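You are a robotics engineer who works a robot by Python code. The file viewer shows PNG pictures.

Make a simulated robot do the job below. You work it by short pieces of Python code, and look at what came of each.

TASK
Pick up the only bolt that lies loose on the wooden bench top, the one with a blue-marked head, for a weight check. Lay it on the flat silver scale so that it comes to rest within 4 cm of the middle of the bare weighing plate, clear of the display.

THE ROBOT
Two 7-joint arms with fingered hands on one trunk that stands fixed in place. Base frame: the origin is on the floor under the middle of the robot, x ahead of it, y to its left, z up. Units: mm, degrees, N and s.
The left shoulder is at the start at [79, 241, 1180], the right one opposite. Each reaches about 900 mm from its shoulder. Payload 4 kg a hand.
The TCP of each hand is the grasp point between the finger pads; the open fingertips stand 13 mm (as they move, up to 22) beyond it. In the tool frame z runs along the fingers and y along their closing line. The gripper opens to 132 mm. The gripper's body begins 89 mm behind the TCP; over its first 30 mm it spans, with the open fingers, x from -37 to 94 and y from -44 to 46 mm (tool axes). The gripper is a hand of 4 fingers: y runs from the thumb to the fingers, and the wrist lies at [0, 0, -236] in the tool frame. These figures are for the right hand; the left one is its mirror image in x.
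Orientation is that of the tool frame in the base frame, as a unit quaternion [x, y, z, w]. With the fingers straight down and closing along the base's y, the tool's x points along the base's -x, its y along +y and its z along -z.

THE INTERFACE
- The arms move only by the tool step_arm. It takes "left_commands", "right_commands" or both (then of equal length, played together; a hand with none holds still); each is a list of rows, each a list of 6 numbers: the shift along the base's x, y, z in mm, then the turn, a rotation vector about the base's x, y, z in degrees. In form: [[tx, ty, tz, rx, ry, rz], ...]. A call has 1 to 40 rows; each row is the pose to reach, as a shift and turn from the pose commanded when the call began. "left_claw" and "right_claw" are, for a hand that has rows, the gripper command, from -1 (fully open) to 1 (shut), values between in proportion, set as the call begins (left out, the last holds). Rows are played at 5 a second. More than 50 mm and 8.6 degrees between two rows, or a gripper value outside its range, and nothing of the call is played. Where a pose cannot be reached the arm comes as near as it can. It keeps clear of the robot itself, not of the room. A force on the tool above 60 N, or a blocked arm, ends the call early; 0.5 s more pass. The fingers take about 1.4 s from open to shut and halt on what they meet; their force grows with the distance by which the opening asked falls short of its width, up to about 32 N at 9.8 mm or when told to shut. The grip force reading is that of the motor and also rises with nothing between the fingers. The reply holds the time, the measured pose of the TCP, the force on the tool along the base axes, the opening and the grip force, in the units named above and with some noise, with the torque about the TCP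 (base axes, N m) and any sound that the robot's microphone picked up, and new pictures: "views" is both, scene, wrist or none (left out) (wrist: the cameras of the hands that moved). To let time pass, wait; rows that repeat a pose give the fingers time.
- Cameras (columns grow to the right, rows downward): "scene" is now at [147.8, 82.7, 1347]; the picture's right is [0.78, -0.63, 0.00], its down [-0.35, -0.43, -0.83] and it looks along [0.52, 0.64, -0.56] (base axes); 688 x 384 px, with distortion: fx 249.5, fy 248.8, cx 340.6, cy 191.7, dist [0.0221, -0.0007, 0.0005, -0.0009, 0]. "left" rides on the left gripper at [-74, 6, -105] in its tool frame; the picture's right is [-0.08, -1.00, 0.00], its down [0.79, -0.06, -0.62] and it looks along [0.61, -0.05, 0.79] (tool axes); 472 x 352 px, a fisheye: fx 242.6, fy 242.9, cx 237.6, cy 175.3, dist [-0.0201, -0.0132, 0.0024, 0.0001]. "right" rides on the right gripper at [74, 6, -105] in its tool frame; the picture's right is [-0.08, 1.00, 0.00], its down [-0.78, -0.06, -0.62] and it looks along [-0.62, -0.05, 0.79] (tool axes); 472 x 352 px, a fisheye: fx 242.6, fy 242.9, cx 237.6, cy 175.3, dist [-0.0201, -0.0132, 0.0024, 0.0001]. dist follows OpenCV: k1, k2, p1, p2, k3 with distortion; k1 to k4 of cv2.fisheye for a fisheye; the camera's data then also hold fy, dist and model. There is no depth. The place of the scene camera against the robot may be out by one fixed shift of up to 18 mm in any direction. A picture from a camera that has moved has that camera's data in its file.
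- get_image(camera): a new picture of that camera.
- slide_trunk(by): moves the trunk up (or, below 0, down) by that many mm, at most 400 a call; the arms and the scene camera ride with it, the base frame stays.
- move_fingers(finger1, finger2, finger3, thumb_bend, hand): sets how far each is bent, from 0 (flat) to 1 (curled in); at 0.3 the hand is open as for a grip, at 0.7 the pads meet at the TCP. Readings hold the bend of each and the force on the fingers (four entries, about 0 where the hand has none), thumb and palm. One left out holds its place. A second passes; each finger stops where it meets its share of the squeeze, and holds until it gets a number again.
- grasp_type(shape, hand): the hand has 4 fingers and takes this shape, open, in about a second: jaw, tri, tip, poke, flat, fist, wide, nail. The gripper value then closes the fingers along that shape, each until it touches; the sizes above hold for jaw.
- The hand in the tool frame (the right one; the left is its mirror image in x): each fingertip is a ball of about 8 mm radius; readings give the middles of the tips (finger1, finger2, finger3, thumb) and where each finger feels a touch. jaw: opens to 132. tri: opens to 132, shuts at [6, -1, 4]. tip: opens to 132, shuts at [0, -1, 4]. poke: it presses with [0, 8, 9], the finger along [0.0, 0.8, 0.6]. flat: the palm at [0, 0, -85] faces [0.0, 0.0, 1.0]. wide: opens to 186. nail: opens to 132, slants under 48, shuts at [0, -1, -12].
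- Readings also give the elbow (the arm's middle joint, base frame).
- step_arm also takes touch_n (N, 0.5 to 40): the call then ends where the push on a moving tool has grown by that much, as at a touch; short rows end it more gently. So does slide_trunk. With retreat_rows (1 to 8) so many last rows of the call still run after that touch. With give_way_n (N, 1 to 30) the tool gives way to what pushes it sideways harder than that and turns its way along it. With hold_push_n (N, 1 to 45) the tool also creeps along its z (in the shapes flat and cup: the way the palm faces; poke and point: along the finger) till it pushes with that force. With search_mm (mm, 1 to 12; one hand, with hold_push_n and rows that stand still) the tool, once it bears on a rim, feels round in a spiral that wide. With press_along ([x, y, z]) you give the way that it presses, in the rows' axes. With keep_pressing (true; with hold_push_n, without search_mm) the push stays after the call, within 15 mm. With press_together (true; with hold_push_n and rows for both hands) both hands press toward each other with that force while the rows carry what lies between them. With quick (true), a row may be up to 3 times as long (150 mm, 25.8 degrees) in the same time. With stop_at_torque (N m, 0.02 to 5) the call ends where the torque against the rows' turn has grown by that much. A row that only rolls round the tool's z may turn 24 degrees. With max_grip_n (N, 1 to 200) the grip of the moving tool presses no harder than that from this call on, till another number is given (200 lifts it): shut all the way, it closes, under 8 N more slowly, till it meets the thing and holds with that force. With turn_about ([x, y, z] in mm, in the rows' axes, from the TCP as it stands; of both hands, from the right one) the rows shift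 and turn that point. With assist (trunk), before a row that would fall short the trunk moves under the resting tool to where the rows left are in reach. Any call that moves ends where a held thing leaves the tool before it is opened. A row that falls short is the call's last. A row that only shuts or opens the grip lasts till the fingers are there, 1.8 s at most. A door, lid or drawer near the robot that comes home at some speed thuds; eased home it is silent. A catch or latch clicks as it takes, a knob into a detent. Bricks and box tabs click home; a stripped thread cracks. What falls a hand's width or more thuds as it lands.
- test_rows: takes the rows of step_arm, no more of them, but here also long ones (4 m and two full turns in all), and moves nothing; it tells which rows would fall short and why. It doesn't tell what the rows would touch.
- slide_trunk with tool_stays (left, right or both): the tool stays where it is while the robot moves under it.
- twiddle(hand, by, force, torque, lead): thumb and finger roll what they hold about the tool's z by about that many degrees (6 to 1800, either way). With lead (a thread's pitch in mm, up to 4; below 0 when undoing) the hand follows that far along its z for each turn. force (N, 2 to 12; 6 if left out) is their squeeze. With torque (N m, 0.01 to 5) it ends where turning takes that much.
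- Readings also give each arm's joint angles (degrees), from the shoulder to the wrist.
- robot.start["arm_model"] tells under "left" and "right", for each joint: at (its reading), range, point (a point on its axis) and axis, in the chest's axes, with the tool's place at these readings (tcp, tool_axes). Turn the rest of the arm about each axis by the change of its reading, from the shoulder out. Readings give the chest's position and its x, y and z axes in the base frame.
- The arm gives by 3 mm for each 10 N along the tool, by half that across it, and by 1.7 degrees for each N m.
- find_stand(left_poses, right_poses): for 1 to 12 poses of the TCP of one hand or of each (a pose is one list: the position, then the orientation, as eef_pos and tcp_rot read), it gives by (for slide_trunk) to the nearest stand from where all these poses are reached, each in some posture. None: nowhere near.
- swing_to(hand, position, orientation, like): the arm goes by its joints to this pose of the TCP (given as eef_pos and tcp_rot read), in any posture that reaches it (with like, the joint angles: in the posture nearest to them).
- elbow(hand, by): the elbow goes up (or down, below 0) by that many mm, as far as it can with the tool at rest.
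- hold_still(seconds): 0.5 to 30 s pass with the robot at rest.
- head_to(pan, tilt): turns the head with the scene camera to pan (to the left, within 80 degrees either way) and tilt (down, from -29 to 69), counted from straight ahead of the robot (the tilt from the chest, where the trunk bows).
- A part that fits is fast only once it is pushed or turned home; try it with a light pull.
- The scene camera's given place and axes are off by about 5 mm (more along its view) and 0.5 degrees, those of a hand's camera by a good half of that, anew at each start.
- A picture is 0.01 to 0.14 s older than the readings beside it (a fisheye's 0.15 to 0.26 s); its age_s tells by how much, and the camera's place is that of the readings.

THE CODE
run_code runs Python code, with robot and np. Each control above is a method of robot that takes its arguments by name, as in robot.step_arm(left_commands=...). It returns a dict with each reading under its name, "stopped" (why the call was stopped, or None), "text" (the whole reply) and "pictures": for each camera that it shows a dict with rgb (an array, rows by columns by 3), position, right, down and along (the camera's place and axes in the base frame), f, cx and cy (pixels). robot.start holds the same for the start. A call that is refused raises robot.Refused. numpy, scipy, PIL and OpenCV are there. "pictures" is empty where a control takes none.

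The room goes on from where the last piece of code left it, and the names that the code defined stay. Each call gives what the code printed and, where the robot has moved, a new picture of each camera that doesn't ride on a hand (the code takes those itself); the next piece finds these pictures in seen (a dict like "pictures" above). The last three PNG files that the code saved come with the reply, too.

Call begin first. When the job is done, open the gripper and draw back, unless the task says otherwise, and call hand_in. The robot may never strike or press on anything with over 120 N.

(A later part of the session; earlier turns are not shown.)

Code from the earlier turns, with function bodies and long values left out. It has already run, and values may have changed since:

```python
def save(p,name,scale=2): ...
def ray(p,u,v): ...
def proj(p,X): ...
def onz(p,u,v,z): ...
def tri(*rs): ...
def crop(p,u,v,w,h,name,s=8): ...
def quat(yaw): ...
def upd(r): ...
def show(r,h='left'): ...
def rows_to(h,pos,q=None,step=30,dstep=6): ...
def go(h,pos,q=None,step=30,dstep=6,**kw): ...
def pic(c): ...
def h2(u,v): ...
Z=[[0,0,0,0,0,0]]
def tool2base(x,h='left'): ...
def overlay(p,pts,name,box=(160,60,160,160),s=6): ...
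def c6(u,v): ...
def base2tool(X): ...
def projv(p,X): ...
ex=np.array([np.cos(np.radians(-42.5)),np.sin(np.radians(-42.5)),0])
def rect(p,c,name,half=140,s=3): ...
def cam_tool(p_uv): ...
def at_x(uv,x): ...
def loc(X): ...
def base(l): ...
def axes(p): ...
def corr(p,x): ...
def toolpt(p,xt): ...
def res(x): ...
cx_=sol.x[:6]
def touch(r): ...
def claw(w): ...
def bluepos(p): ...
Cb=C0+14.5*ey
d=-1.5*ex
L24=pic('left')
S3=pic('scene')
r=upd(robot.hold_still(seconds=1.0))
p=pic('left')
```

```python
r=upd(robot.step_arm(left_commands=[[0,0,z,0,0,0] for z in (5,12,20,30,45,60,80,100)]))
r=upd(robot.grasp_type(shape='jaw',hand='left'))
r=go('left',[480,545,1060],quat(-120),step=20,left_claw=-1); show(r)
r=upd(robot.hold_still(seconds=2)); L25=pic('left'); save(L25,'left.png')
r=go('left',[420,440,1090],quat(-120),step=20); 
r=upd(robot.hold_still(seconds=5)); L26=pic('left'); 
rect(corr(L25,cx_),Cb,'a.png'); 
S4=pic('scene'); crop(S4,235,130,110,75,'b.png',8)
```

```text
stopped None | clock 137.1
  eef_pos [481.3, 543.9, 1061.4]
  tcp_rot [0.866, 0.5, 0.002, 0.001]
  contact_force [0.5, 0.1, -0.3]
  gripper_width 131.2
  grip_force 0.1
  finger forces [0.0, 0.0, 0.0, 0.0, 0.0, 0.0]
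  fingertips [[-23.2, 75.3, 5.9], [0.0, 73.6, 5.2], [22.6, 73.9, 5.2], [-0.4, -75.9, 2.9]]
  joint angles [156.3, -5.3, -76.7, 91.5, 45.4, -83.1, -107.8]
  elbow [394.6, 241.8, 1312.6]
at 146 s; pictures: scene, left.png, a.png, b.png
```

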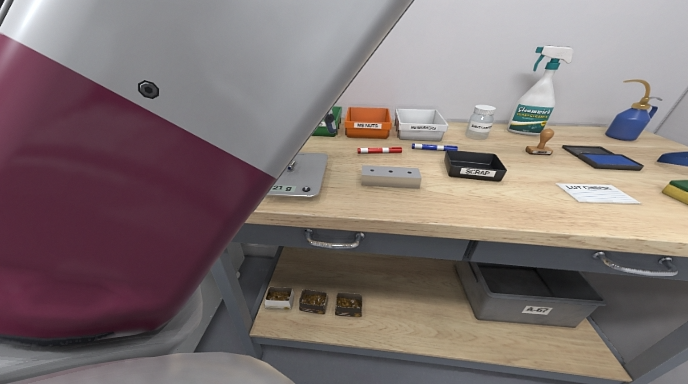

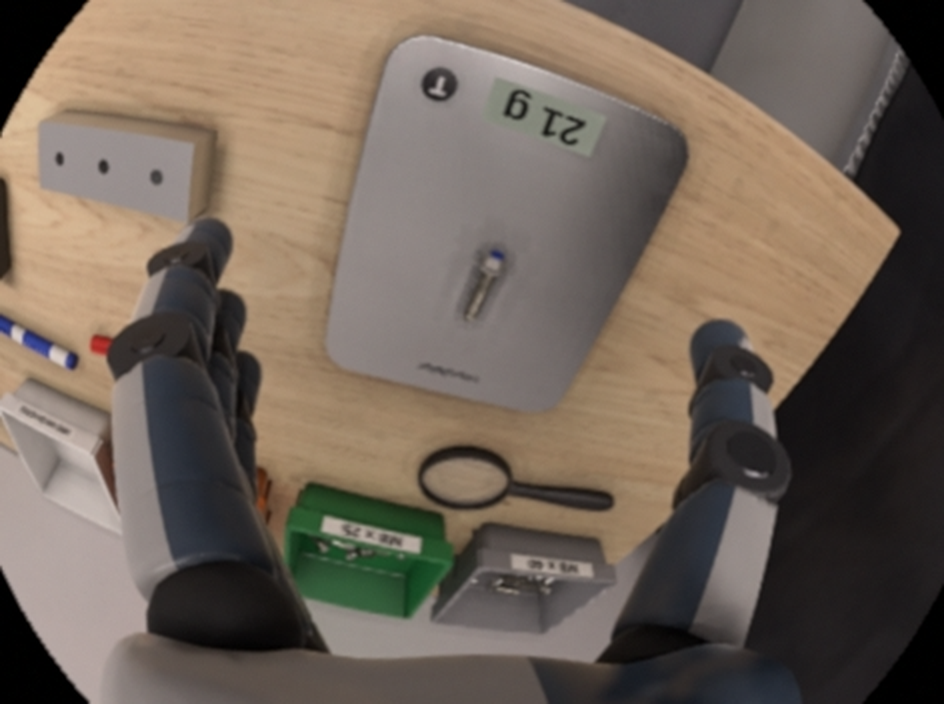

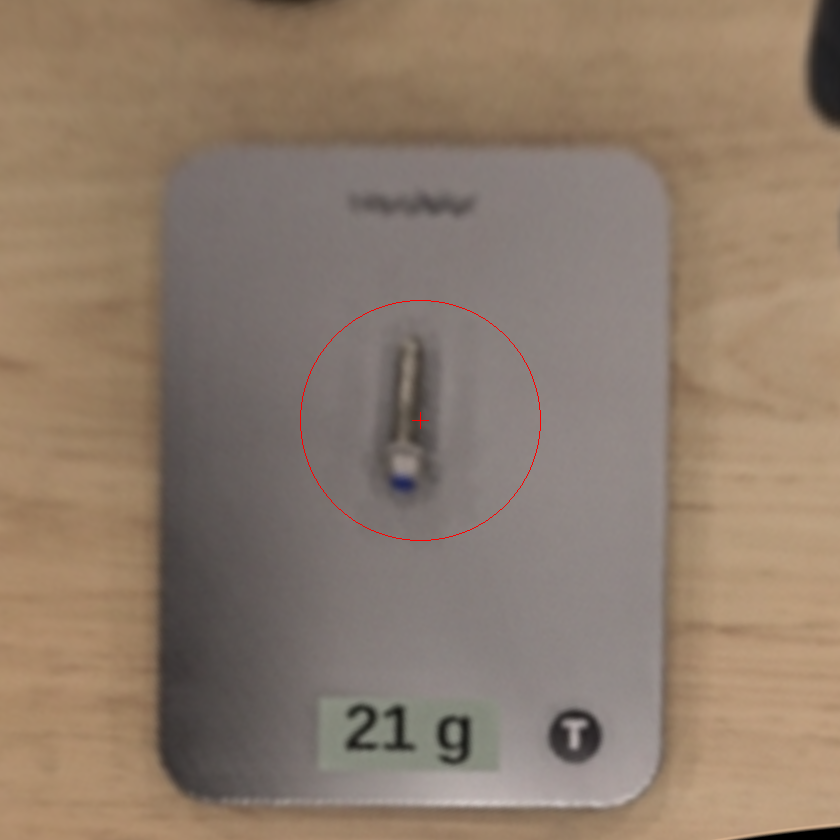

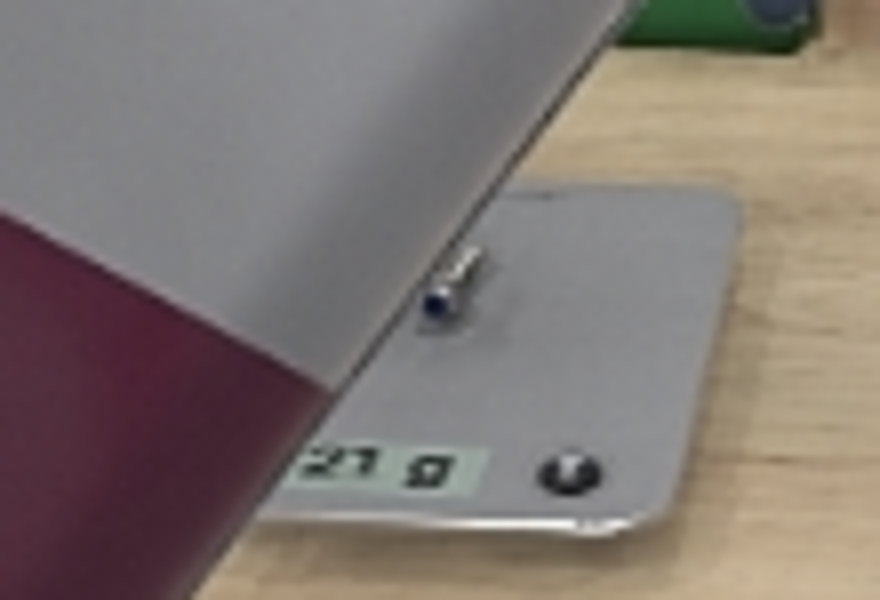

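Request:
hand_in()

```text
Handed in.
```

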